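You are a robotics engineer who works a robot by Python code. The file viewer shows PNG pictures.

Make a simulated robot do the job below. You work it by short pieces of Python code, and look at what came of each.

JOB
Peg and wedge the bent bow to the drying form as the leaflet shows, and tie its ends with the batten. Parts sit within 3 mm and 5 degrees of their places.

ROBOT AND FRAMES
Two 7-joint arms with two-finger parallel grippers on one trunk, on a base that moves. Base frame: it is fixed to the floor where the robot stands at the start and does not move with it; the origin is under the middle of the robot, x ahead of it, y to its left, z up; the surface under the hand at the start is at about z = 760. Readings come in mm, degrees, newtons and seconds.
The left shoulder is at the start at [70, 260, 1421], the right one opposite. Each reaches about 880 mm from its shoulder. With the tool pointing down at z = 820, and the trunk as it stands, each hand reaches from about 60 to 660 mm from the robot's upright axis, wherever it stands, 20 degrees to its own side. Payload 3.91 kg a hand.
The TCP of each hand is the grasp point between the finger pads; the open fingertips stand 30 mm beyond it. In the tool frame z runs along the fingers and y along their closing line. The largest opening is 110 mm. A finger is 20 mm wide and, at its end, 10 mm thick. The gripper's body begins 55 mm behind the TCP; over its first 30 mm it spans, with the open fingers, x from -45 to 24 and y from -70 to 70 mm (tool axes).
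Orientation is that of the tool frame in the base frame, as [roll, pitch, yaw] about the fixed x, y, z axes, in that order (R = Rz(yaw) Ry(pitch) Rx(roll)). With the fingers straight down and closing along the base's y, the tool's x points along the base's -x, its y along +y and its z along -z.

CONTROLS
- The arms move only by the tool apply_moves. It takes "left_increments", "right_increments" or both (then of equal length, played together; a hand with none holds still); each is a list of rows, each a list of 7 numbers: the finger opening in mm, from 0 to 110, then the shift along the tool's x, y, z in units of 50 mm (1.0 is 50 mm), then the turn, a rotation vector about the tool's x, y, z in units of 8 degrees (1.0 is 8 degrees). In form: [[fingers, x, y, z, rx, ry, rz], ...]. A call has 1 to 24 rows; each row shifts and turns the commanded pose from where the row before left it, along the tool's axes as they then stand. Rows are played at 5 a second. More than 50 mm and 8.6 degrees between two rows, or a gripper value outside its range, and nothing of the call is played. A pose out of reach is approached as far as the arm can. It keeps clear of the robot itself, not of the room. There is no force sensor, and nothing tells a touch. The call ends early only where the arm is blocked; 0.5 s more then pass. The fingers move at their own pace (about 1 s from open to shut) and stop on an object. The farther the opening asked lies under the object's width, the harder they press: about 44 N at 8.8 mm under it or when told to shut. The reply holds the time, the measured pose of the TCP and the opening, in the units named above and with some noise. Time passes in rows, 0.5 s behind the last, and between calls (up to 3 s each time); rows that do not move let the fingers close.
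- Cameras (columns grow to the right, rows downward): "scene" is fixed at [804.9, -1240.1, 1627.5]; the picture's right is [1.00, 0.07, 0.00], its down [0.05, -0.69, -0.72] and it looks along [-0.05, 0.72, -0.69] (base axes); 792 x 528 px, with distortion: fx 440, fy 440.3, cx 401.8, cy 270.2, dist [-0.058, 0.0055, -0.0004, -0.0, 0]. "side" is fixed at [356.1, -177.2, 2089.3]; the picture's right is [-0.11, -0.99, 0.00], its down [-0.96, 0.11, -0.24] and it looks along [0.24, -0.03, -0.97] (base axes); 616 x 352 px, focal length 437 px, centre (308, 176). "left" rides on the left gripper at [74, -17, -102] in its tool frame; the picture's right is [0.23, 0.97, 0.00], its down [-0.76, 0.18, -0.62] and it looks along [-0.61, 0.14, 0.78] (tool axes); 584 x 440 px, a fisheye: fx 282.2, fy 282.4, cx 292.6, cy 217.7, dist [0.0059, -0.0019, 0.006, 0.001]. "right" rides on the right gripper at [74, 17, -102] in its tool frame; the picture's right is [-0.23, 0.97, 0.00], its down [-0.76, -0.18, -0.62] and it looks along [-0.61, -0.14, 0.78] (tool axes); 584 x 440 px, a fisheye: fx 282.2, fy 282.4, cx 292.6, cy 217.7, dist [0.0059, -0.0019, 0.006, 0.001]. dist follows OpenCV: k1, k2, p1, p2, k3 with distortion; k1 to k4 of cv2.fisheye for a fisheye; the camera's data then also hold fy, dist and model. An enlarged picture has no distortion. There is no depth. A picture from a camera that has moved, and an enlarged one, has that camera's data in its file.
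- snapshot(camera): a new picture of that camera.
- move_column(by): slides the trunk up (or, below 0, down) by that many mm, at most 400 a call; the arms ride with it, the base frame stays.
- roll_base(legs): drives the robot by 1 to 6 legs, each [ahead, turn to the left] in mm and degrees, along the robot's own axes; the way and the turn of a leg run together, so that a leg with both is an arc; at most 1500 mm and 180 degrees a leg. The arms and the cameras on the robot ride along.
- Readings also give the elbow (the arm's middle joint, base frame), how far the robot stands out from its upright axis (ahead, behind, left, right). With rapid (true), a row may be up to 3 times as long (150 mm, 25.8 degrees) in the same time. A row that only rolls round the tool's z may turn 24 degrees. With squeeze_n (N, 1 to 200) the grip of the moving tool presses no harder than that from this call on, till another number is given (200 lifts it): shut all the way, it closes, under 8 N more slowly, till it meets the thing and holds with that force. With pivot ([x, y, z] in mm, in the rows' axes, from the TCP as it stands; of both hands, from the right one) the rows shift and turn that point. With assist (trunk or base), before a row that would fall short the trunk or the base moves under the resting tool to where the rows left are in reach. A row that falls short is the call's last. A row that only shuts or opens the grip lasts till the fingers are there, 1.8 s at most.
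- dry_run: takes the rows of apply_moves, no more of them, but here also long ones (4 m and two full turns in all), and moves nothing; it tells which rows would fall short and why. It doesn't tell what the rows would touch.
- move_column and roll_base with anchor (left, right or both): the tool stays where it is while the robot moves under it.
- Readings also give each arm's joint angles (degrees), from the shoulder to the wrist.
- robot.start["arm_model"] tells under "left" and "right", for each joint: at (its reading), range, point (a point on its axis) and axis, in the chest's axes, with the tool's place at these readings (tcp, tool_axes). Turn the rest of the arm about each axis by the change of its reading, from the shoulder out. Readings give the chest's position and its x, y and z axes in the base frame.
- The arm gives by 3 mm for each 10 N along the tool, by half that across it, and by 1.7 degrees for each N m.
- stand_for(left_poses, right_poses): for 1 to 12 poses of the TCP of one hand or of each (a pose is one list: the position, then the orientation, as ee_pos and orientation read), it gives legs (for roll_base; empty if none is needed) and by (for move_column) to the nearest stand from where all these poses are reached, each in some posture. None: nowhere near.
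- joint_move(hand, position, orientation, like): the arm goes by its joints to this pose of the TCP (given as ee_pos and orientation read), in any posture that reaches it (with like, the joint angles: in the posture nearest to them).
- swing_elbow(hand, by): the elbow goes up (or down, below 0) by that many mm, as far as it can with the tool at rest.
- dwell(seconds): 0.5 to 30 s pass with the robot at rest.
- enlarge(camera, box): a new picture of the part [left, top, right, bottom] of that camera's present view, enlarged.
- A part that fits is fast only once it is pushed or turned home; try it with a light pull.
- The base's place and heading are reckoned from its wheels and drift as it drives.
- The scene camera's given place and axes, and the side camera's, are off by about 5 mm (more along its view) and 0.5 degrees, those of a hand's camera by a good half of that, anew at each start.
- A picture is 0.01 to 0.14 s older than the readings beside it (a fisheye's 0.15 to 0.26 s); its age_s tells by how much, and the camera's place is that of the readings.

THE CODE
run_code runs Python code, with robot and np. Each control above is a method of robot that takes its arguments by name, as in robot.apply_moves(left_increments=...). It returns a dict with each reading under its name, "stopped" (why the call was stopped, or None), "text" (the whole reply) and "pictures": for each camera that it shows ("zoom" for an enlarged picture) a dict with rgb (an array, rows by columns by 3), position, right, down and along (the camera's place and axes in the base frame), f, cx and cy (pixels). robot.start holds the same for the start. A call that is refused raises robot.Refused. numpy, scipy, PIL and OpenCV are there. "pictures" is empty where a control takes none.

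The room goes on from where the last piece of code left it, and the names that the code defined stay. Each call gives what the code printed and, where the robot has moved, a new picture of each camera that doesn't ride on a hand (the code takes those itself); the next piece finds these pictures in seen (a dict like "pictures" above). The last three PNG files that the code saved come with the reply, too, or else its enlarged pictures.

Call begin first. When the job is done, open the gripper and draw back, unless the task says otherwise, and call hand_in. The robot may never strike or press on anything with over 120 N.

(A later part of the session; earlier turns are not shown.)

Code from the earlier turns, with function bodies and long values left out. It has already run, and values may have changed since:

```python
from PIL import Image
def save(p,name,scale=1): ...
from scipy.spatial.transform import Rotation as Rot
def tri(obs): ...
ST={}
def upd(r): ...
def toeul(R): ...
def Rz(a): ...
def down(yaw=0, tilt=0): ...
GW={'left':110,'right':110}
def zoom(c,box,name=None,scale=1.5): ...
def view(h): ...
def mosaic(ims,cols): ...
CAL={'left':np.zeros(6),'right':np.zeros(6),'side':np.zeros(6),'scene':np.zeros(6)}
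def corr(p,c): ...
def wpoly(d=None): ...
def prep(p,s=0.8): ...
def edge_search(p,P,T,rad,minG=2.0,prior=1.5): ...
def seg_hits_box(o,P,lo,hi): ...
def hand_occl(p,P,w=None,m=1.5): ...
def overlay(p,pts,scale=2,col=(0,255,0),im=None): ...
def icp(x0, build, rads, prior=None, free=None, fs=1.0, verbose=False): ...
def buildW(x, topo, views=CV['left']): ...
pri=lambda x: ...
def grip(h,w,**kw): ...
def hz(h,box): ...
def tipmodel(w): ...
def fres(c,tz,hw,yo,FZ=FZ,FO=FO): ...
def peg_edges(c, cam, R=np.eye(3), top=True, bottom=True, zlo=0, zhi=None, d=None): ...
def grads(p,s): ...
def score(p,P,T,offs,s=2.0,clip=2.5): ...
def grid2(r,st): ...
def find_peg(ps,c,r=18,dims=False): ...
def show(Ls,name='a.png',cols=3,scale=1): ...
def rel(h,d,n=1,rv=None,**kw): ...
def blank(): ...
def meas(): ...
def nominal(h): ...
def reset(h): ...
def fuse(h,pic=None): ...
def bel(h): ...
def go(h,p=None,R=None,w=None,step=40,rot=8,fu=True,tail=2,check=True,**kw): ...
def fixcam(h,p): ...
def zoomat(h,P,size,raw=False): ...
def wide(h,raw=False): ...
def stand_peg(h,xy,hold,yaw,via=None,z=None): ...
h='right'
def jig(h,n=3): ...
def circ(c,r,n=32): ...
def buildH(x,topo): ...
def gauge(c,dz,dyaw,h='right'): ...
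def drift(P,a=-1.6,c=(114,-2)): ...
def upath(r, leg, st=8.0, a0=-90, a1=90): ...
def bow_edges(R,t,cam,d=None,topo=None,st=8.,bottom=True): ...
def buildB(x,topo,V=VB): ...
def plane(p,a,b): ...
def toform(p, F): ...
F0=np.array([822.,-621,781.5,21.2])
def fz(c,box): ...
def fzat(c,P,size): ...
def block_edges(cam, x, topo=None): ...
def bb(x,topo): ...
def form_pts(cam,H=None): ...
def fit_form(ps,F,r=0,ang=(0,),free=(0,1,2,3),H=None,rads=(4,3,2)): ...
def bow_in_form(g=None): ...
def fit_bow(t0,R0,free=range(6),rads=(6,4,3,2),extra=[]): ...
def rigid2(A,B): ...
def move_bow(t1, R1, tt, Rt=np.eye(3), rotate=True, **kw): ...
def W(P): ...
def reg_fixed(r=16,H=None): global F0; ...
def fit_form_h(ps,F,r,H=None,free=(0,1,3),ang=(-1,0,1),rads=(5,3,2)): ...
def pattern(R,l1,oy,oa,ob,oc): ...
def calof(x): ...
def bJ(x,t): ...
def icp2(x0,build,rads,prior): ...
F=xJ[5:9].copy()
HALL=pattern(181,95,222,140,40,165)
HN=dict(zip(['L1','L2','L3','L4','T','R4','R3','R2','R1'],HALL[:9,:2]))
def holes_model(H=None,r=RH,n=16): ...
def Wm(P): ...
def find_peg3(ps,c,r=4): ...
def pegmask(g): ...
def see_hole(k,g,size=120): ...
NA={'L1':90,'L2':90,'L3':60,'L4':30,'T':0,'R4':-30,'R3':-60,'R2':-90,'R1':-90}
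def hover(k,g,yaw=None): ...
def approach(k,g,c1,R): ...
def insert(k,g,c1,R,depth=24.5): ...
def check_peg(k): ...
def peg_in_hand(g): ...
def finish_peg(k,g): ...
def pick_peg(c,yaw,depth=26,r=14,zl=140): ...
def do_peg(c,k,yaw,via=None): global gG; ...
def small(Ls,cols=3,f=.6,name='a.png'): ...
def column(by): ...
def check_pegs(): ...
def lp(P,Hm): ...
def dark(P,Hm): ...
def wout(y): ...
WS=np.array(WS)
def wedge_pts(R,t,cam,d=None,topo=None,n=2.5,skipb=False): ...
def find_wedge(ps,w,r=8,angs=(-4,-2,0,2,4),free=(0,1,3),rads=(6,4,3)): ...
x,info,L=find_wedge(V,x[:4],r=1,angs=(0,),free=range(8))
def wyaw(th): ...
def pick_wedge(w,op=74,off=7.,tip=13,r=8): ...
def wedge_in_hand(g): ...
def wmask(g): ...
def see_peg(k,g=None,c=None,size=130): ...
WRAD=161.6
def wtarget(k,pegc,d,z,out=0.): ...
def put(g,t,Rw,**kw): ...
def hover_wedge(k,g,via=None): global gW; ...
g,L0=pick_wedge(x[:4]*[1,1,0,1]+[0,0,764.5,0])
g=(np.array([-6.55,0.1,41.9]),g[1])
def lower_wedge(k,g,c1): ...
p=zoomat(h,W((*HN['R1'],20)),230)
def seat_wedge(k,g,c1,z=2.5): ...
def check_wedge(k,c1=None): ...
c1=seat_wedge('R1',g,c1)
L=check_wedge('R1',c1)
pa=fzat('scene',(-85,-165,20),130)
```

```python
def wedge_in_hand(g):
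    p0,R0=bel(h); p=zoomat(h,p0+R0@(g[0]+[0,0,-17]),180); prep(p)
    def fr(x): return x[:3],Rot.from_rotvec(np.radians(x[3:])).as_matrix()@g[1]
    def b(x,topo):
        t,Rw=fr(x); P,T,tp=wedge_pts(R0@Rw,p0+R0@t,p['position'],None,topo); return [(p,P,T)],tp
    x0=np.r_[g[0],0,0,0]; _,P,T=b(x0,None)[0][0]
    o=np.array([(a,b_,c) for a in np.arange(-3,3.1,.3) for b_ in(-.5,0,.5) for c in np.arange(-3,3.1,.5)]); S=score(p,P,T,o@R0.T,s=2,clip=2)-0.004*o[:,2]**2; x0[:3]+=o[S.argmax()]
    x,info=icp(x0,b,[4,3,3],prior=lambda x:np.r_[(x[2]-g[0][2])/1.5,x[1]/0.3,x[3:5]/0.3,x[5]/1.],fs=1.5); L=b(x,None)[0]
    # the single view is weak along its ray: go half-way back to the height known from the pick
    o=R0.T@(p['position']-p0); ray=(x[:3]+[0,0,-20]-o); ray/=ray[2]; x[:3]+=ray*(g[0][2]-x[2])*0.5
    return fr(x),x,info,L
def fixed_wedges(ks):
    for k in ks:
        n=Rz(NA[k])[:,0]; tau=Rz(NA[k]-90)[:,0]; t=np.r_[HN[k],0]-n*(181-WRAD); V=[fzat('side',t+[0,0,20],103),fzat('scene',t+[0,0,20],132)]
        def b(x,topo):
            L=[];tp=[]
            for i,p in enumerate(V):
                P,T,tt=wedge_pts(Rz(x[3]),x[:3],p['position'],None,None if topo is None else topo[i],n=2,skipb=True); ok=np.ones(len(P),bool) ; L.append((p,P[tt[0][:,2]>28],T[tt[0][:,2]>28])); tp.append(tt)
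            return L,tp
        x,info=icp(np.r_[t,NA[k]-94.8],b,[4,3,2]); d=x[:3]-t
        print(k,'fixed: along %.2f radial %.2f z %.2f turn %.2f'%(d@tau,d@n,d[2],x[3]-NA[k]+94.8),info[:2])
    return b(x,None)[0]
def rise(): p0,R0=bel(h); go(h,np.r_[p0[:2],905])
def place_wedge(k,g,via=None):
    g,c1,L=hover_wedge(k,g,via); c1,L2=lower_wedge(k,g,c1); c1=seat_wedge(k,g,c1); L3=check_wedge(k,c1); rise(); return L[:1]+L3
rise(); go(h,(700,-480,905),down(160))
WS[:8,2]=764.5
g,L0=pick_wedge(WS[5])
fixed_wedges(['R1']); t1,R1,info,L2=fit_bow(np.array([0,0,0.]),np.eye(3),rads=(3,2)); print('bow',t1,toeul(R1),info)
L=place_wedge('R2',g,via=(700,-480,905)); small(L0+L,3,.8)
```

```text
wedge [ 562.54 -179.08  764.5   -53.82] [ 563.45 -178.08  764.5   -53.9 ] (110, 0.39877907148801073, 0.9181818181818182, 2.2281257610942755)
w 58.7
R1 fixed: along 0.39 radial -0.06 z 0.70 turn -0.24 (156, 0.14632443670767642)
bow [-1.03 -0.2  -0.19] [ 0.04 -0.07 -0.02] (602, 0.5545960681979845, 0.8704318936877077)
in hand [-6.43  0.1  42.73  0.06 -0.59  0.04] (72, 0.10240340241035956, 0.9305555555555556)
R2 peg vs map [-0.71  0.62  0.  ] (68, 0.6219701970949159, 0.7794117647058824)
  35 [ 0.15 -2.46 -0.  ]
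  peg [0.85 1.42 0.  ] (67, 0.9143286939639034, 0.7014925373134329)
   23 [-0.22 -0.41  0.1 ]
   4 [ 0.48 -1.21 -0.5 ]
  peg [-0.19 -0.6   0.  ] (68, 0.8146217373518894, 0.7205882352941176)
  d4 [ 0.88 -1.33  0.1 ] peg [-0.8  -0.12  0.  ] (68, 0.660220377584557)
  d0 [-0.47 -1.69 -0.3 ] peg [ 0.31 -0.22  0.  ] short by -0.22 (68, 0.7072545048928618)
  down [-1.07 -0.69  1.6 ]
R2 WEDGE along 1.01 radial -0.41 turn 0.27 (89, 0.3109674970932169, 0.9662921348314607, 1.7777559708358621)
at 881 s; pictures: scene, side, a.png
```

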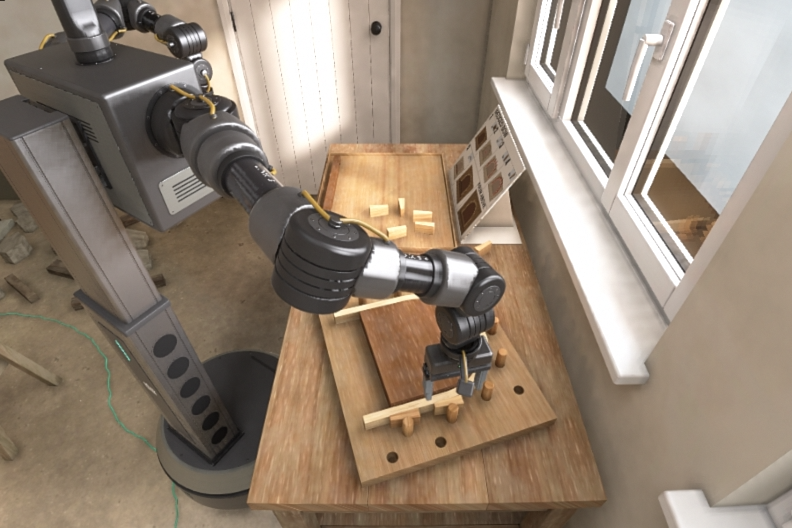

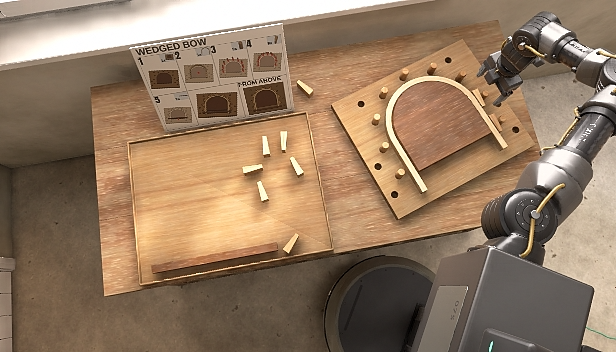

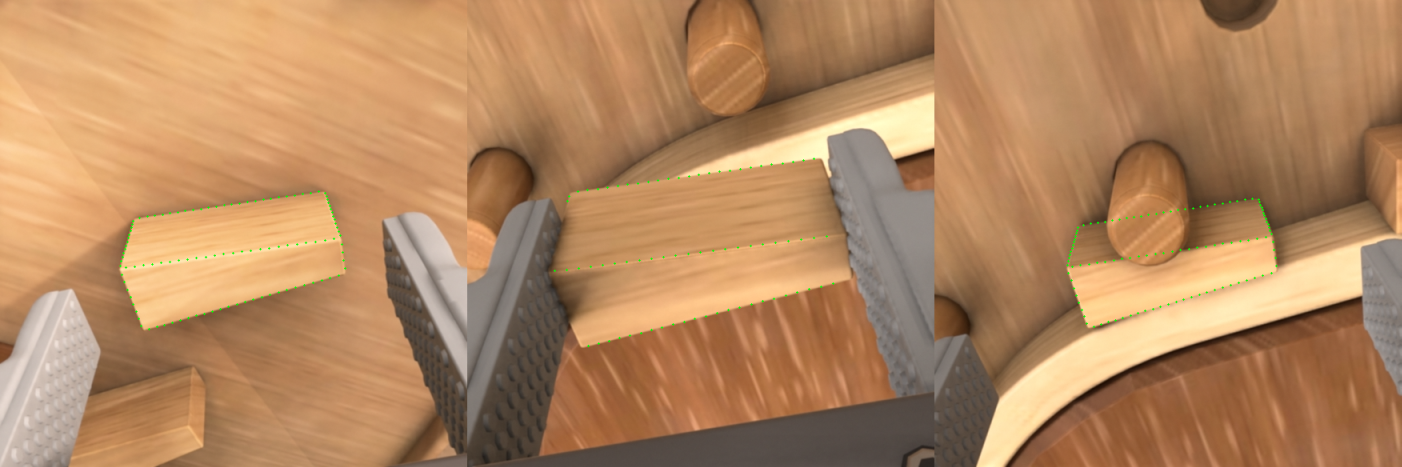

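```python
go(h,(760,-450,905),down(200))
g,L0=pick_wedge(WS[2]); fixed_wedges(['R2']); go(h,(780,-450,905),down(210))
La=place_wedge('R3',g)
go(h,(800,-450,905),down(120))
g,L0=pick_wedge(WS[1]); fixed_wedges(['R3'])
Lb=place_wedge('R4',g,via=(820,-450,905)); small(La+Lb,4,.7)
```

```text
wedge [ 711.89 -213.86  764.5    21.94] [ 712.55 -213.09  764.5    21.99] (110, 0.427277674974448, 0.8909090909090909, 2.3082792339780824)
w 59.0
R2 fixed: along 1.35 radial -0.02 z 0.52 turn 0.17 (159, 0.23333831375437625)
in hand [-6.06 -0.14 42.62  0.11 -0.82 -0.19] (73, 0.18382954594191134, 0.9178082191780822)
R3 peg vs map [-0.97  0.37  0.  ] (67, 0.7010223891381577, 0.7611940298507462)
  35 [ 1.34 -0.25 -0.81]
  peg [-0.02 -0.58  0.  ] (67, 1.226541771884147, 0.6716417910447762)
   23 [ 1.15 -1.36 -0.01]
   4 [ 0.55 -0.46 -1.31]
  peg [1.55 0.88 0.  ] (66, 1.0572491856156416, 0.6363636363636364)
  d4 [-1.26 -1.44 -0.71] peg [-0.43 -0.31  0.  ] (67, 0.9362853918208124)
  d0 [ 0.05 -1.34 -2.01] peg [0.09 0.09 0.  ] short by -0.13 (67, 0.653495363871075)
  down [ 0.55 -1.14 -0.81]
R3 WEDGE along 0.10 radial -0.17 turn -0.59 (88, 0.5172757897686239, 0.8863636363636364, 1.781978424385069)
wedge [ 797.25 -183.78  764.5   172.51] [ 797.65 -183.14  764.5   172.37] (110, 0.5051532417952006, 0.8545454545454545, 2.2523086034149675)
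w 58.9
R3 fixed: along -0.03 radial 0.41 z 0.31 turn -0.39 (156, 0.16515786052477638)
in hand [-6.71 -0.03 42.58  0.02 -0.64 -0.02] (71, 0.23170667337299727, 0.9577464788732394)
R4 peg vs map [-1.69 -0.41  0.  ] (68, 0.5939550621446245, 0.7647058823529411)
  35 [-0.53  0.19 -0.06]
  peg [0.15 0.47 0.  ] (68, 0.7946400051646061, 0.6764705882352942)
   23 [ 0.77  0.08 -0.66]
   4 [ 1.57  0.08 -0.86]
  peg [-0.6  -0.82  0.  ] (68, 0.6795290026139724, 0.7058823529411765)
  d4 [ 1.04  0.23 -1.06] peg [-0.31  0.36  0.  ] (67, 0.8881272569492082)
  d0 [ 1.26  0.65 -0.86] peg [-0.25 -0.08  0.  ] short by 0.12 (66, 0.9711775994587621)
  down [1.36 0.75 0.64]
R4 WEDGE along -0.39 radial -0.52 turn 0.03 (88, 0.4981831456022957, 0.9204545454545454, 1.8583197194319272)
at 953 s; pictures: scene, side, a.png
```

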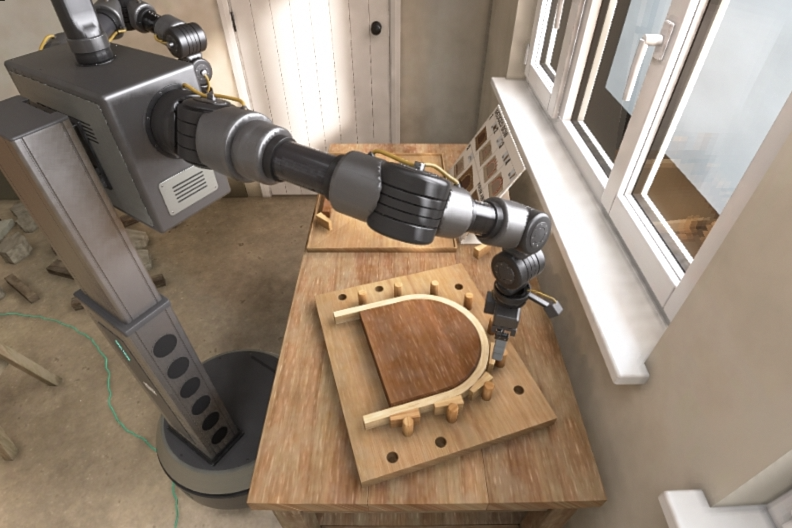

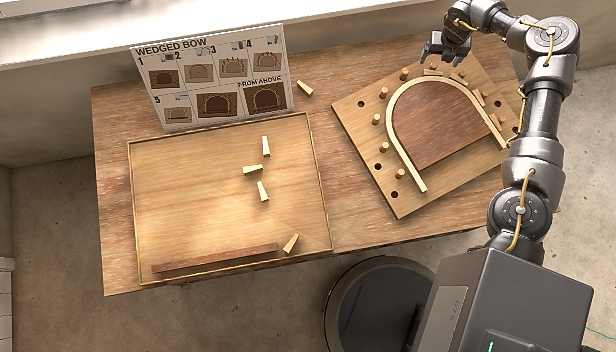

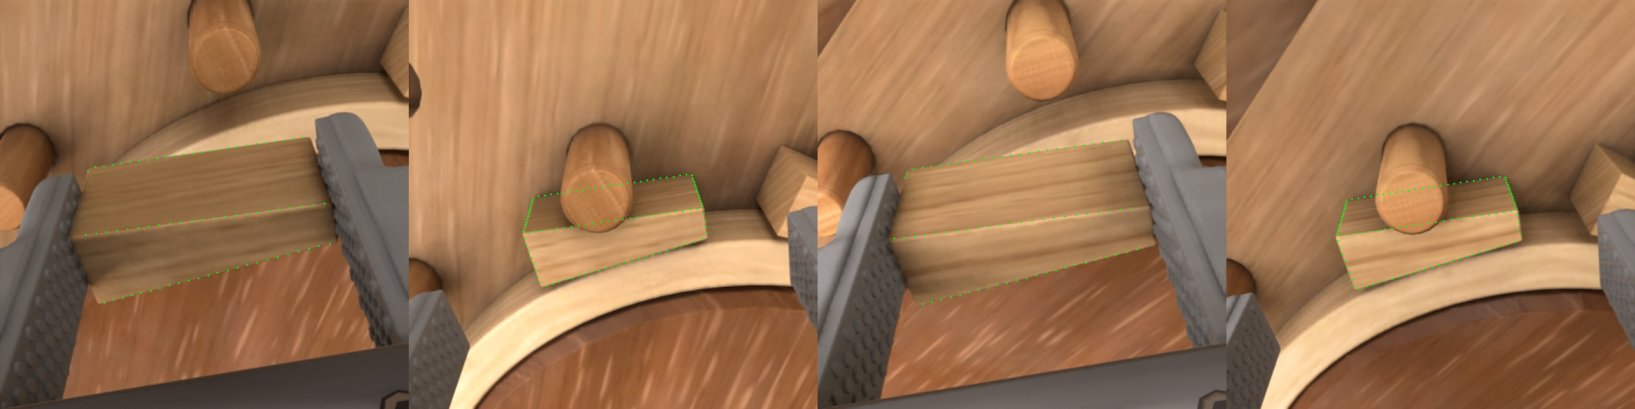

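```python
go(h,(800,-420,905),down(220)); column(-40)
g,L0=pick_wedge(WS[4]); fixed_wedges(['R4','R3'])
La=place_wedge('T',g)
g,L0=pick_wedge(WS[0]); fixed_wedges(['T'])
Lb=place_wedge('L4',g); small(La+Lb,4,.7)
```

```text
[157.0, -524.2, 1251.8] [82.1, 71.6, -97.0, 104.6, -76.5, -6.1, -37.8]
wedge [ 649.05 -100.87  764.5    12.19] [ 650.84 -101.18  764.5    11.76] (110, 0.5435796761980427, 0.9, 2.3342027376955854)
w 58.7
R4 fixed: along 0.06 radial -0.02 z -0.28 turn 0.36 (164, 0.15662762099506214)
R3 fixed: along -0.04 radial 0.41 z 0.31 turn -0.38 (156, 0.16062360544464355)
in hand [-6.5   0.13 42.   -0.05 -0.52 -0.11] (70, 0.15481370316282203, 0.9857142857142858)
T peg vs map [-0.47 -0.32  0.  ] (68, 0.6254491867105076, 0.7205882352941176)
  35 [-0.35 -1.36 -0.56]
  peg [-0.53  0.63  0.  ] (68, 0.5915762107435097, 0.7941176470588235)
   23 [ 0.31 -0.18  0.14]
   4 [ 0.61  1.32 -0.16]
  peg [-0.66 -0.71  0.  ] (64, 0.765358638412736, 0.75)
  d4 [ 0.16 -0.53 -0.26] peg [0.59 0.65 0.  ] (67, 0.9854723030171492)
  d0 [-1.44 -1.08  0.14] peg [0.43 0.22 0.  ] short by -0.05 (65, 0.9989082396086166)
  down [ 0.06 -0.78 -0.66]
T WEDGE along -0.05 radial -0.40 turn 0.07 (88, 0.41532949384698925, 0.9204545454545454, 2.038755163828118)
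wedge [ 790.76 -128.66  764.5    -0.13] [ 789.65 -127.75  764.5    -0.12] (110, 0.5687781067471307, 0.9727272727272728, 2.3833977147308185)
w 58.9
T fixed: along 0.25 radial -0.04 z 0.57 turn 0.19 (162, 0.41931258793369597)
in hand [-5.84 -0.02 41.54  0.1  -0.8  -0.01] (71, 0.1486952652633202, 0.9859154929577465)
L4 peg vs map [-0.42 -1.06  0.  ] (68, 1.201186602449134, 0.5588235294117647)
  35 [ 0.21  0.52 -0.82]
  peg [-0.13 -0.07  0.  ] (67, 0.8604230594744016, 0.6567164179104478)
   23 [0.49 1.77 0.18]
   4 [ 1.09  0.67 -0.12]
  peg [-0.03  0.19  0.  ] (64, 0.8597642470843565, 0.71875)
  d4 [1.11 0.07 1.48] peg [ 0.72 -0.5   0.  ] (63, 0.8162226412047813)
  d0 [ 0.09  0.36 -0.02] peg [0.81 1.   0.  ] short by -0.02 (61, 0.897146850446046)
  down [-0.01  0.76  1.28]
L4 WEDGE along 0.71 radial 0.45 turn 0.08 (89, 0.37919620618533606, 1.0, 2.03532705371849)
at 1023 s; pictures: scene, side, a.png
```

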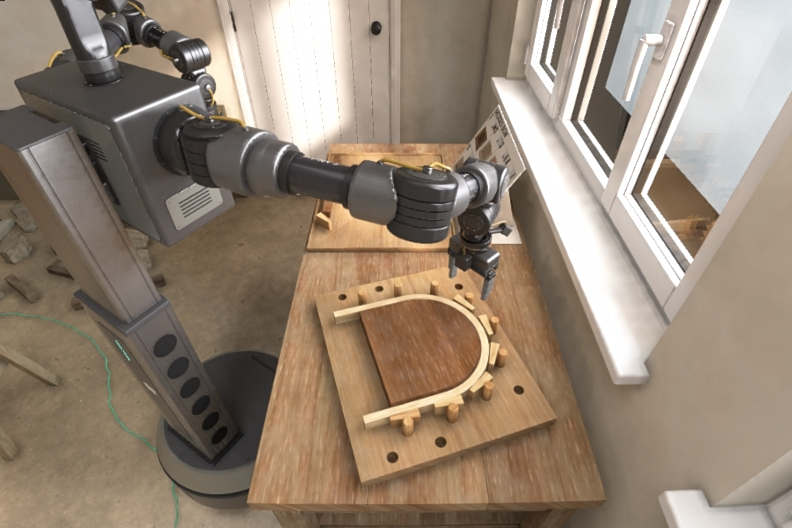

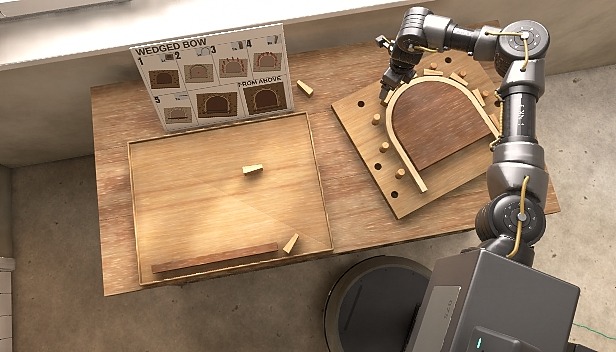

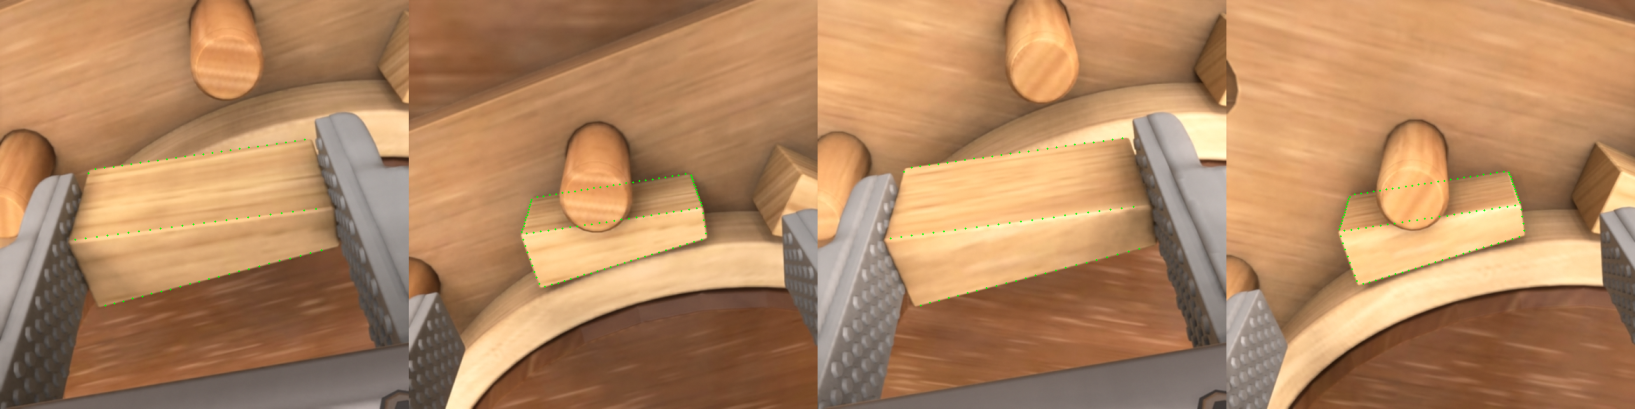

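```python
g,L0=pick_wedge(WS[3]); fixed_wedges(['L4'])
La=place_wedge('L3',g)
w=WS[7]; R=down(wyaw(w[3])); go(h,(650,-250,905),R); go(h,np.r_[w[:2],905],R); grip(h,70); go(h,w[:3]+Rz(w[3])[:,1]*7+[0,0,115],R,step=20)
p=zoomat(h,w[:3]+[0,0,17],230); x,info,L=find_wedge([p],w); print(x,info); w8=x[:4]
def fingerfoot(w,op,off,z):
    P=[]
    for sg in(1,-1):
        q=np.array([(sg*op/2,off-10),(sg*(op/2+11),off-10),(sg*(op/2+11),off+10),(sg*op/2,off+10)])
        P+=[np.linspace(q[i],q[(i+1)%4],10) for i in range(4)]
    P=np.vstack(P); return np.c_[P,np.full(len(P),z)]@Rz(w[3]).T+w[:3]
im=overlay(p,L[0][1],1.4); overlay(p,fingerfoot(w8,70,7,25),1.4,(255,0,0),im); overlay(p,fingerfoot(w8,70,7,13),1.4,(0,0,255),im); Image.fromarray(im).save('a.png')
q1=corr(zoom('side',[255,10,345,125]),CAL['side']); q2=corr(zoom('scene',[440,150,545,270]),CAL['scene']); q1=toform(q1,F0); q2=toform(q2,F0)
Image.fromarray(mosaic([q2['rgb'],q1['rgb']],2)).save('b.png')
```

```text
!! deviation [ 0.74  4.33 -2.  ]
!! deviation [-1.63 -3.68  1.3 ]
wedge [722.45 -77.83 764.5  -84.6 ] [722.28 -78.7  764.5  -84.65] (110, 0.36755939295495105, 0.8, 2.153729152764181)
w 59.1
L4 fixed: along 0.69 radial -0.19 z 0.92 turn 0.10 (162, 0.13069235349151448)
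in hand [-6.84  0.17 42.03  0.11 -0.96  0.08] (72, 0.13323966775479484, 0.9861111111111112)
L3 peg vs map [-0.07 -0.36  0.  ] (67, 0.45740511169590714, 0.8507462686567164)
  35 [ 1.66 -0.38 -1.24]
  peg [-1.02  0.25  0.  ] (67, 0.7671880446784571, 0.7313432835820896)
   23 [ 0.34 -0.84  0.16]
   4 [-0.36 -0.64 -0.34]
  peg [1.14 0.87 0.  ] (67, 0.6848939637593092, 0.8059701492537313)
  d4 [-0.33  0.25  0.36] peg [0.31 0.25 0.  ] (66, 0.6703621482161217)
  d0 [-0.5  -0.25 -0.04] peg [-0.14  0.16  0.  ] short by -0.16 (67, 0.8117924828223501)
  down [ 0.1  -0.15  1.26]
L3 WEDGE along 0.20 radial 0.06 turn 0.08 (88, 0.2722560864639577, 0.9659090909090909, 1.8767262379807224)
[ 481.63 -168.44  764.5   -42.48   59.5    20.7    10.7    33.3 ] (110, 0.4496841471226262, 0.990909090909091, 2.1310091202149657)
at 1060 s; pictures: scene, side, a.png, b.png
```

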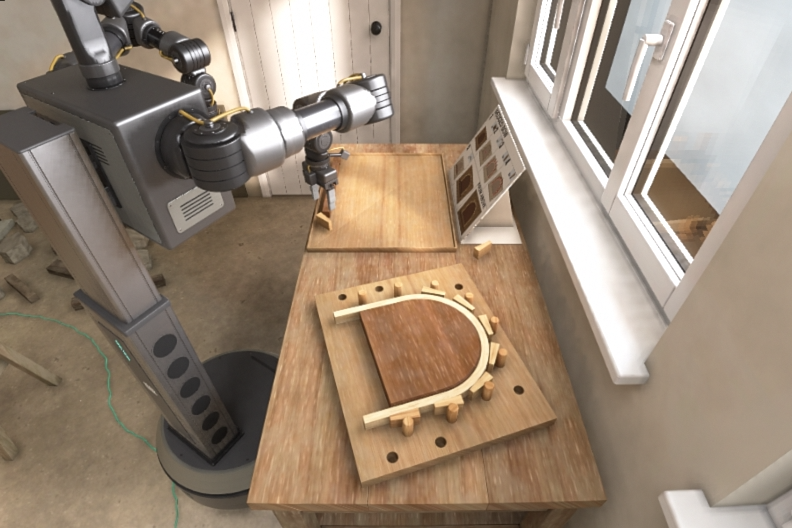

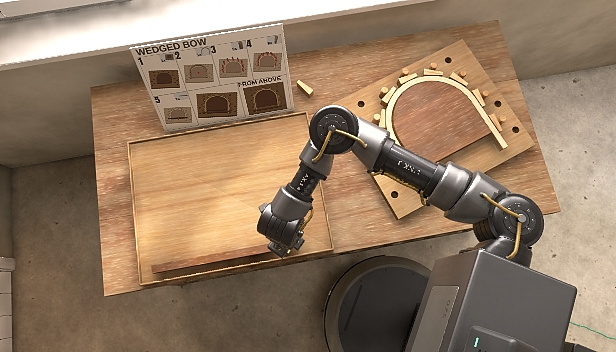

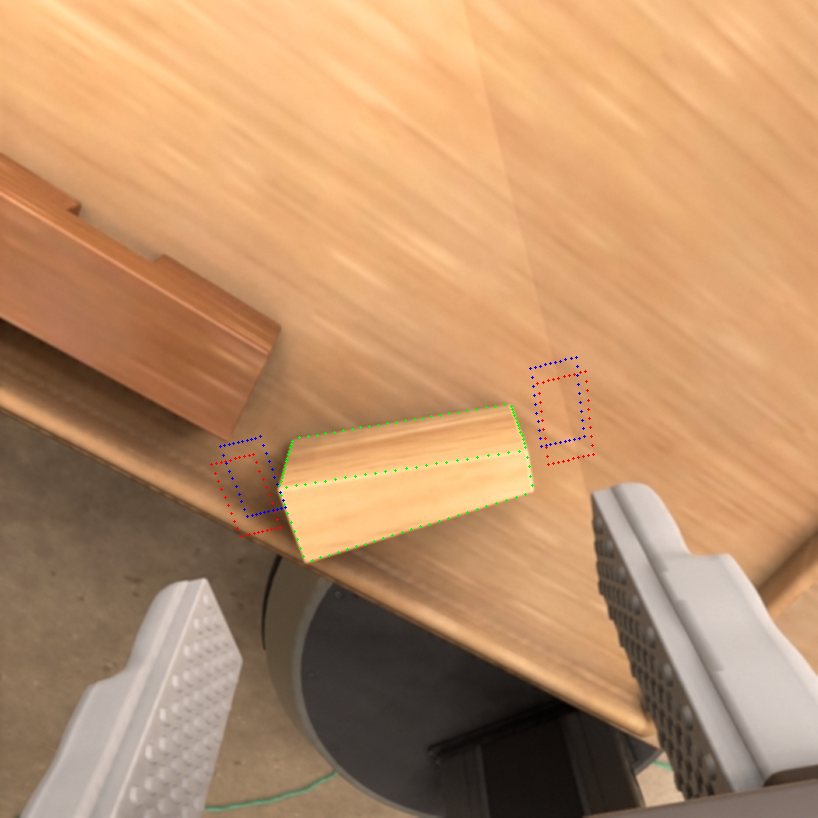

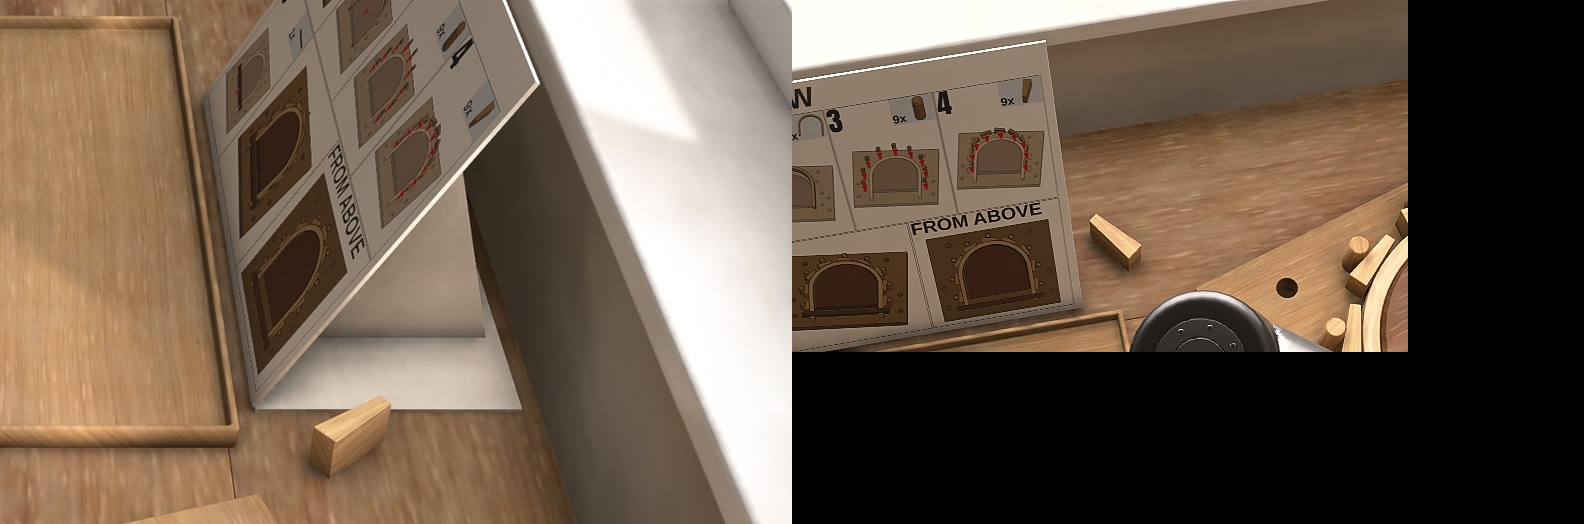

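```python
LT=Wm(tri([(q2,np.array([539,82.])),(q1,np.array([254,41.]))])[0]); LB=Wm(tri([(q2,np.array([253,407.])),(q1,np.array([290,308.]))])[0]); print(LT,LB)
g,L0=pick_wedge(w8,op=69,tip=15,r=3); fixed_wedges(['L3'])
La=place_wedge('L2',g,via=(650,-300,905)); small(La,2,.7)
edge=np.linspace(LB,LT,200); sheet=np.vstack([edge+Rz(3)[:,1]*d for d in range(0,100,5)])
def clear(P,R,op):
    Q=(sheet-P)@R; out={}
    def dbox(lo,hi): return np.linalg.norm(np.maximum(np.maximum(np.array(lo)-Q,Q-np.array(hi)),0),axis=1).min().round(0)
    return dict(fing=dbox([-12,-op/2-18,-55],[12,op/2+18,30]),body=dbox([-45,-70,-85],[24,70,-55]),body2=dbox([-50,-72,-135],[30,72,-85]),cam=dbox([20,-10,-130],[100,42,-80]),wrist=(np.hypot(Q[:,0],Q[:,1])[Q[:,2]<-135].min()-60).round(0))
w=WS[8]
for yaw,offv in((wyaw(w[3]),7),(wyaw(w[3])-180,0),(w[3]+180,0),(w[3],0)):
    for z in(802,840,880,905): print(round(yaw),z,clear(np.r_[w[:2]+Rz(w[3])[:2,1]*offv,z],down(yaw),72))
```

```text
[1058.56 -225.18 1023.95] [ 908.24 -230.33  762.15]
wedge [ 481.08 -167.64  764.5   -42.56] [ 480.11 -167.72  764.5   -42.61] (110, 0.6343986737102931, 0.8272727272727273, 1.9950803804652726)
w 59.1
L3 fixed: along 0.74 radial 0.41 z 0.59 turn -0.07 (151, 0.18622724346184857)
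in hand [-6.54  0.12 43.66  0.03 -0.93 -0.02] (72, 0.07396049033595078, 0.9583333333333334)
L2 peg vs map [ 0.11 -0.05  0.  ] (67, 0.5638998814206184, 0.6716417910447762)
  35 [-1.07 -0.11  0.63]
  peg [ 0.01 -0.01  0.  ] (67, 0.6707492308110616, 0.6865671641791045)
   23 [-0.98  0.8  -0.37]
   4 [-1.68  0.3   0.43]
  peg [0.43 0.34 0.  ] (64, 1.3116056287720221, 0.546875)
  d4 [-0.55 -0.02 -0.27] peg [0.22 0.37 0.  ] (66, 0.7262427162813079)
  d0 [-2.05 -0.22 -0.17] peg [0.63 0.76 0.  ] short by 0.86 (67, 0.8010589264553881)
  down [-0.65 -0.52  0.63]
L2 WEDGE along -0.40 radial -0.21 turn 0.13 (89, 0.3751767191823969, 0.898876404494382, 1.9204899040581387)
309 802 {'fing': np.float64(21.0), 'body': np.float64(0.0), 'body2': np.float64(0.0), 'cam': np.float64(0.0), 'wrist': np.float64(-1.0)}
309 840 {'fing': np.float64(9.0), 'body': np.float64(0.0), 'body2': np.float64(0.0), 'cam': np.float64(10.0), 'wrist': np.float64(16.0)}
309 880 {'fing': np.float64(0.0), 'body': np.float64(0.0), 'body2': np.float64(0.0), 'cam': np.float64(30.0), 'wrist': np.float64(37.0)}
Traceback (most recent call last):
  File "code82", line 12, in <module>
    for z in(802,840,880,905): print(round(yaw),z,clear(np.r_[w[:2]+Rz(w[3])[:2,1]*offv,z],down(yaw),72))
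                                                  ~~~~~^^^^^^^^^^^^^^^^^^^^^^^^^^^^^^^^^^^^^^^^^^^^^^^^^
  File "code82", line 9, in clear
    return dict(fing=dbox([-12,-op/2-18,-55],[12,op/2+18,30]),body=dbox([-45,-70,-85],[24,70,-55]),body2=dbox([-50,-72,-135],[30,72,-85]),cam=dbox([20,-10,-130],[100,42,-80]),wrist=(np.hypot(Q[:,0],Q[:,1])[Q[:,2]<-135].min()-60).round(0))
                                                                                                                                                                                      ~~~~~~~~~~~~~~~~~~~~~~~~~~~~~~~~~~~~~~~~^^
ValueError: zero-size array to reduction operation minimum which has no identity
at 1089 s; pictures: scene, side, a.png
```

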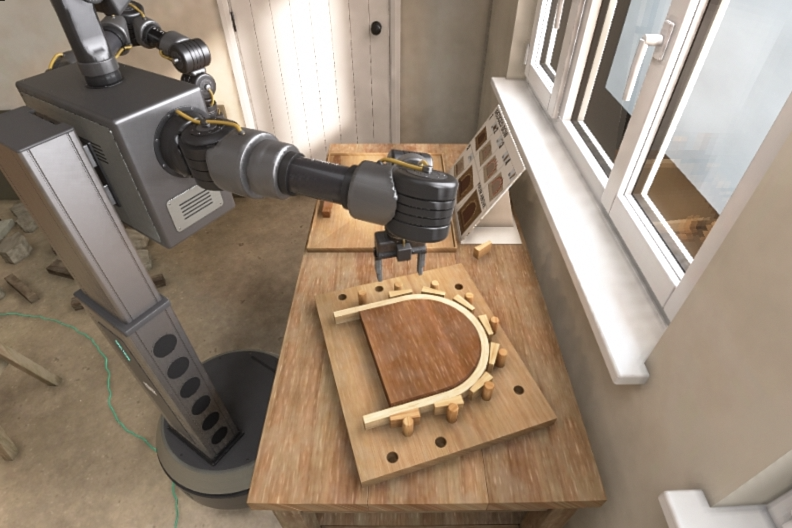

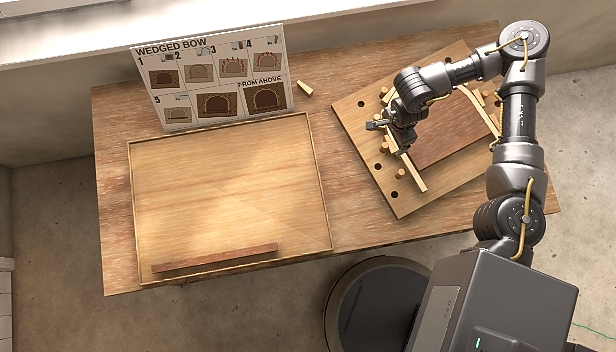

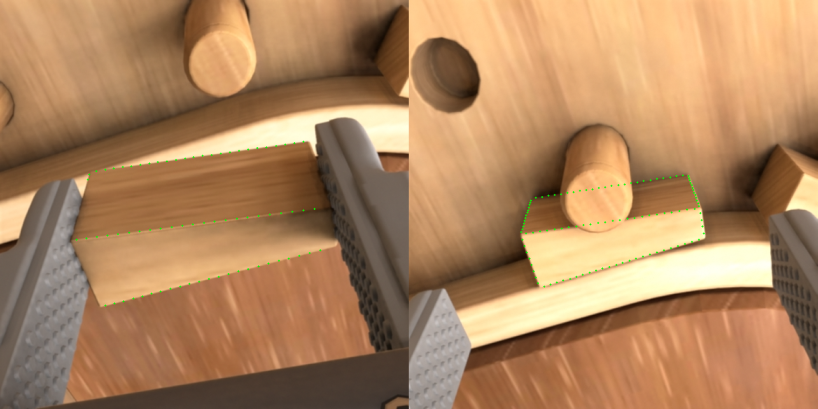

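```python
def clear(P,R,op):
    Q=(sheet-P)@R
    def dbox(lo,hi): return int(np.linalg.norm(np.maximum(np.maximum(np.array(lo)-Q,Q-np.array(hi)),0),axis=1).min())
    cam=P+R@np.array([[100,17,-85],[60,17,-80]]).T[:,0]
    return dict(fing=dbox([-12,-op/2-18,-55],[12,op/2+18,30]),body=dbox([-45,-70,-85],[24,70,-55]),body2=dbox([-50,-72,-135],[30,72,-85]),cam=dbox([20,-10,-130],[100,42,-80]),wrist=dbox([-65,-65,-320],[65,65,-135]),camlow=cam.round())
w=WS[8]
for tilt in(20,28,35):
    R=down(w[3],tilt); P=w[:3]+[0,0,14]-Rz(w[3])[:,0]*10-R[:,2]*30
    for b in(0,40,90): print(tilt,b,clear(P-R[:,2]*b,R,46))
go(h,(760,-380,915),down(200)); go(h,(800,-380,915),down(110)); grip(h,46)
R=down(w[3],28); P=w[:3]+[0,0,14]-Rz(w[3])[:,0]*10-R[:,2]*30
go(h,P-R[:,2]*100+[0,0,10],R); go(h,P-R[:,2]*85,R,step=10); print(ST['right_joint angles'])
p=zoomat(h,w[:3]+[0,0,17],200); x,info,L=find_wedge([p],w,r=8,angs=range(-8,9,2)); print(x,info); show(L,scale=1.2)
```

```text
20 0 {'fing': 19, 'body': 21, 'body2': 38, 'cam': 85, 'wrist': 63, 'camlow': array([ 850., -351.,  847.])}
20 40 {'fing': 20, 'body': 49, 'body2': 67, 'cam': 113, 'wrist': 91, 'camlow': array([ 839., -360.,  884.])}
20 90 {'fing': 48, 'body': 84, 'body2': 102, 'cam': 148, 'wrist': 126, 'camlow': array([ 826., -370.,  931.])}
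28 0 {'fing': 20, 'body': 33, 'body2': 54, 'cam': 93, 'wrist': 85, 'camlow': array([ 843., -357.,  828.])}
28 40 {'fing': 25, 'body': 65, 'body2': 86, 'cam': 125, 'wrist': 117, 'camlow': array([ 828., -369.,  863.])}
28 90 {'fing': 58, 'body': 105, 'body2': 126, 'cam': 164, 'wrist': 157, 'camlow': array([ 810., -383.,  907.])}
35 0 {'fing': 21, 'body': 44, 'body2': 67, 'cam': 99, 'wrist': 103, 'camlow': array([ 838., -360.,  810.])}
35 40 {'fing': 28, 'body': 78, 'body2': 102, 'cam': 133, 'wrist': 137, 'camlow': array([ 820., -375.,  843.])}
35 90 {'fing': 66, 'body': 122, 'body2': 145, 'cam': 176, 'wrist': 180, 'camlow': array([ 798., -393.,  884.])}
[71.6, 65.5, -93.3, 85.5, -46.3, -22.9, 123.8]
[ 975.21 -272.46  759.     39.93   59.5    20.7    10.7    33.3 ] (94, 0.38545455177392346, 0.8936170212765957, 2.354205867704608)
at 1100 s; pictures: scene, side, a.png
```

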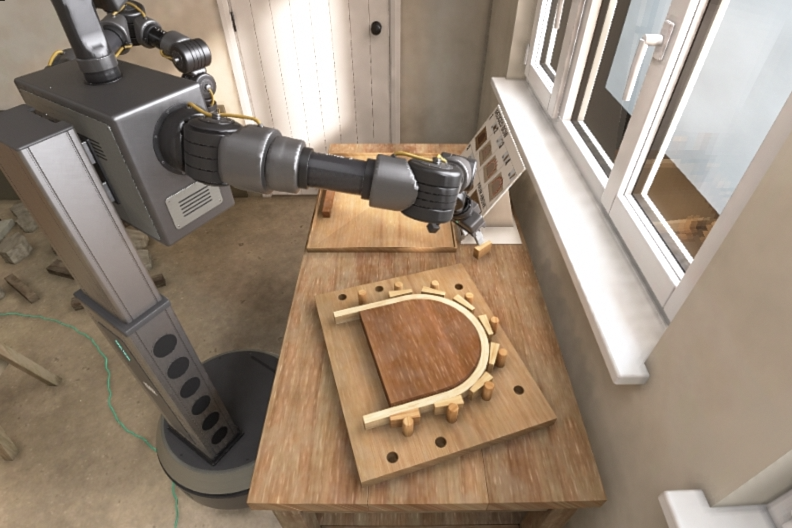

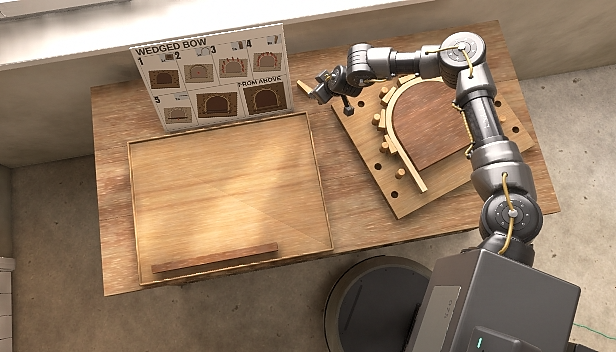

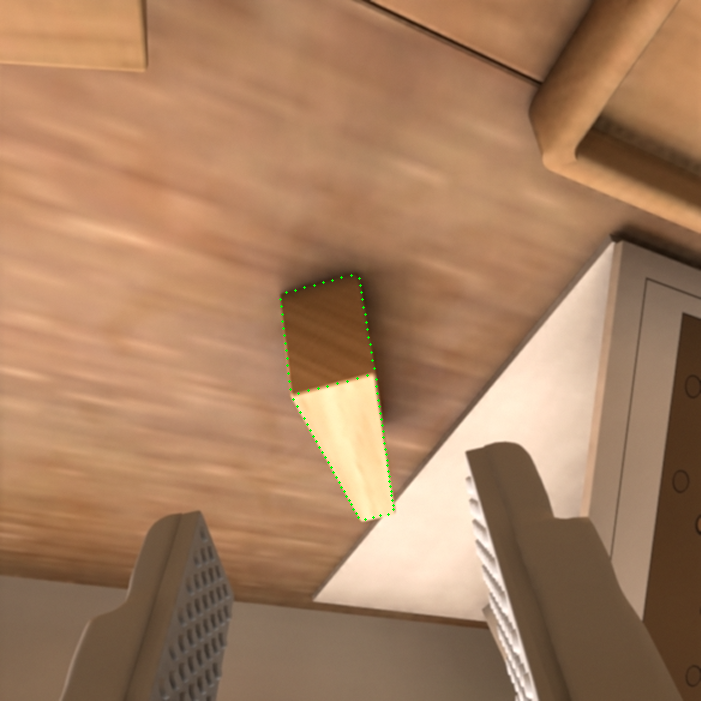

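```python
w=x[:4]; R=down(w[3],28); P=w[:3]+[0,0,14]-Rz(w[3])[:,0]*9-R[:,2]*30; print(clear(P,R,40))
grip(h,40); go(h,P-R[:,2]*50,R,step=10); print(go(h,P,R,step=8,fu=False))
grip(h,25); grip(h,12); upd(robot.dwell(seconds=0.5)); print(ST['right_gripper_width']); assert 15<ST['right_gripper_width']<22
go(h,P-R[:,2]*20,R,step=7,fu=False,tail=0); go(h,P-R[:,2]*95,R,step=19)
p=zoomat(h,bel(h)[0]+R[:,2]*30,200)
Pn=np.array([770,-190,P[2]+5.3]); go(h,np.r_[Pn[:2],bel(h)[0][2]],R,step=25); go(h,Pn+[0,0,30],R,step=20); go(h,Pn+[0,0,8],R,step=10); print(ST['right_joint angles'])
print(go(h,Pn,R,step=2,fu=False)); grip(h,26); grip(h,44); go(h,Pn-R[:,2]*50,R,step=12,fu=False); go(h,Pn-R[:,2]*80,R,step=12)
wn=np.r_[w[:2]+Pn[:2]-P[:2],764.5,w[3]]; x,info,L=find_wedge([zoomat(h,wn[:3]+[0,0,17],200)],wn,r=5,angs=range(-8,9,2)); print(x,info)
Image.fromarray(mosaic([p['rgb'],overlay(L[0][0],L[0][1],1)],2)).save('a.png')
```

```text
{'fing': 23, 'body': 30, 'body2': 51, 'cam': 90, 'wrist': 81, 'camlow': array([ 848., -357.,  828.])}
[-1.01  0.68  0.41]
19.8
[66.0, 43.4, -91.1, 86.8, -53.9, -40.1, 142.6]
[0.9  1.5  0.31]
[ 788.12 -174.35  764.5    39.43   59.5    20.7    10.7    33.3 ] (93, 0.5164129876975949, 0.9354838709677419, 2.270562146376193)
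at 1118 s; pictures: scene, side, a.png
```

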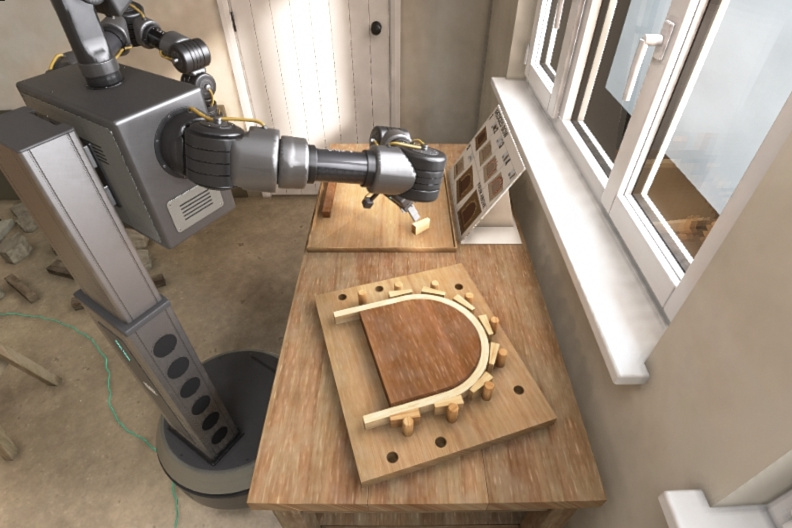

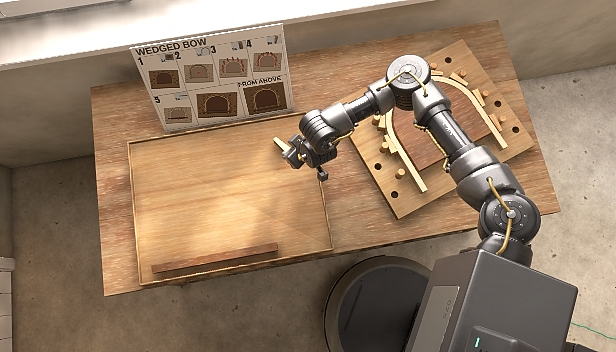

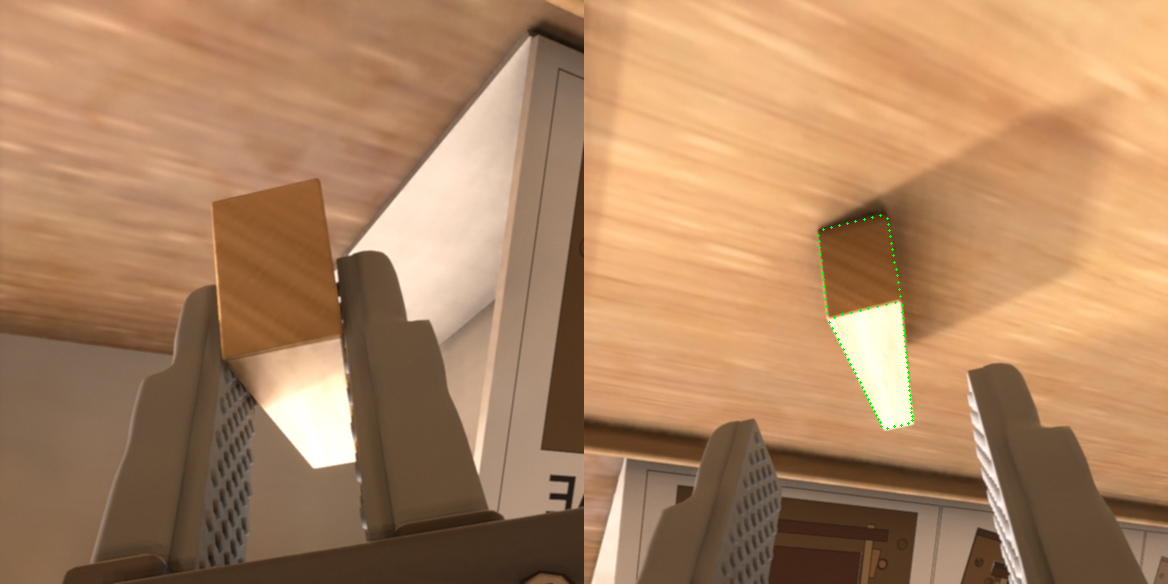

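```python
w9=x[:4]
go(h,(750,-220,905),down(110)); go(h,(760,-200,905),down(220))
g,L0=pick_wedge(w9); fixed_wedges(['L2'])
go(h,(700,-380,905)); column(70)
La=place_wedge('L1',g); small(La,2,.7)
go(h,(600,-200,930),down(200))
reg_fixed(2,HALL[9:]); fixed_wedges(list(HN)); t1,R1,info,L2=fit_bow(np.array([0,0,0.]),np.eye(3),rads=(3,2)); print('bow',t1,toeul(R1),info)
save(fzat('side',(0,0,20),230),'b.png',2)
```

```text
wedge [ 787.51 -177.67  764.5    39.63] [ 787.24 -176.05  764.5    39.9 ] (109, 0.6148663347145986, 0.7706422018348624, 2.3215813740890816)
w 58.9
L2 fixed: along 0.32 radial 0.41 z 0.30 turn 0.03 (161, 0.2271955700244856)
[154.8, -525.5, 1324.3] [87.9, 57.6, -123.4, 113.4, -57.3, -14.3, -108.5]
in hand [-7.14  0.42 42.12  0.01 -1.09  0.24] (71, 0.09400102204812409, 0.971830985915493)
L1 peg vs map [-0.14  0.17  0.  ] (66, 0.8374736536341258, 0.696969696969697)
  35 [-0.21 -0.19 -0.66]
  peg [-0.1  -0.15  0.  ] (67, 1.0466219794030396, 0.6865671641791045)
   23 [-1.44  1.61 -0.36]
   4 [ 0.96 -0.69  0.24]
  peg [-0.04  0.69  0.  ] (67, 1.0734733040654916, 0.6567164179104478)
  d4 [-0.19 -0.13 -0.06] peg [ 0.18 -0.26  0.  ] (66, 0.7864278856425024)
  d0 [ 0.9  -0.57  0.24] peg [0.4  0.24 0.  ] short by 0.45 (66, 0.795146961389088)
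  down [ 0.4  -0.67  0.64]
L1 WEDGE along -0.36 radial -0.07 turn 0.11 (89, 0.4810194645897874, 0.7752808988764045, 1.9233156215714535)
F0 [ 809.15 -624.72  781.5    21.63] -> [ 809.16 -624.72  781.5    21.63] (185, 0.17223009289882119, 0.9837837837837838)
L1 fixed: along 0.42 radial 0.64 z 0.28 turn 0.06 (160, 0.2331486901510213)
L2 fixed: along 0.31 radial 0.42 z 0.30 turn 0.04 (161, 0.21536225511482698)
L3 fixed: along 0.67 radial 0.38 z 0.61 turn -0.14 (149, 0.15156235550097807)
L4 fixed: along 0.53 radial 0.25 z 0.41 turn 0.23 (114, 0.10774179133279582)
T fixed: along 0.40 radial -0.14 z 0.77 turn 0.12 (156, 0.4392623341450993)
R4 fixed: along 0.06 radial -0.02 z -0.28 turn 0.35 (164, 0.15646183118710205)
R3 fixed: along -0.06 radial 0.41 z 0.32 turn -0.38 (156, 0.16121521184885118)
R2 fixed: along 1.35 radial -0.03 z 0.53 turn 0.17 (159, 0.2287407201085774)
R1 fixed: along 0.40 radial -0.06 z 0.70 turn -0.24 (156, 0.15144957780733465)
bow [-0.91 -0.11 -0.34] [ 0.03 -0.06 -0.03] (588, 0.5624500761665685, 0.8843537414965986)
at 1163 s; pictures: scene, side, a.png, b.png
```

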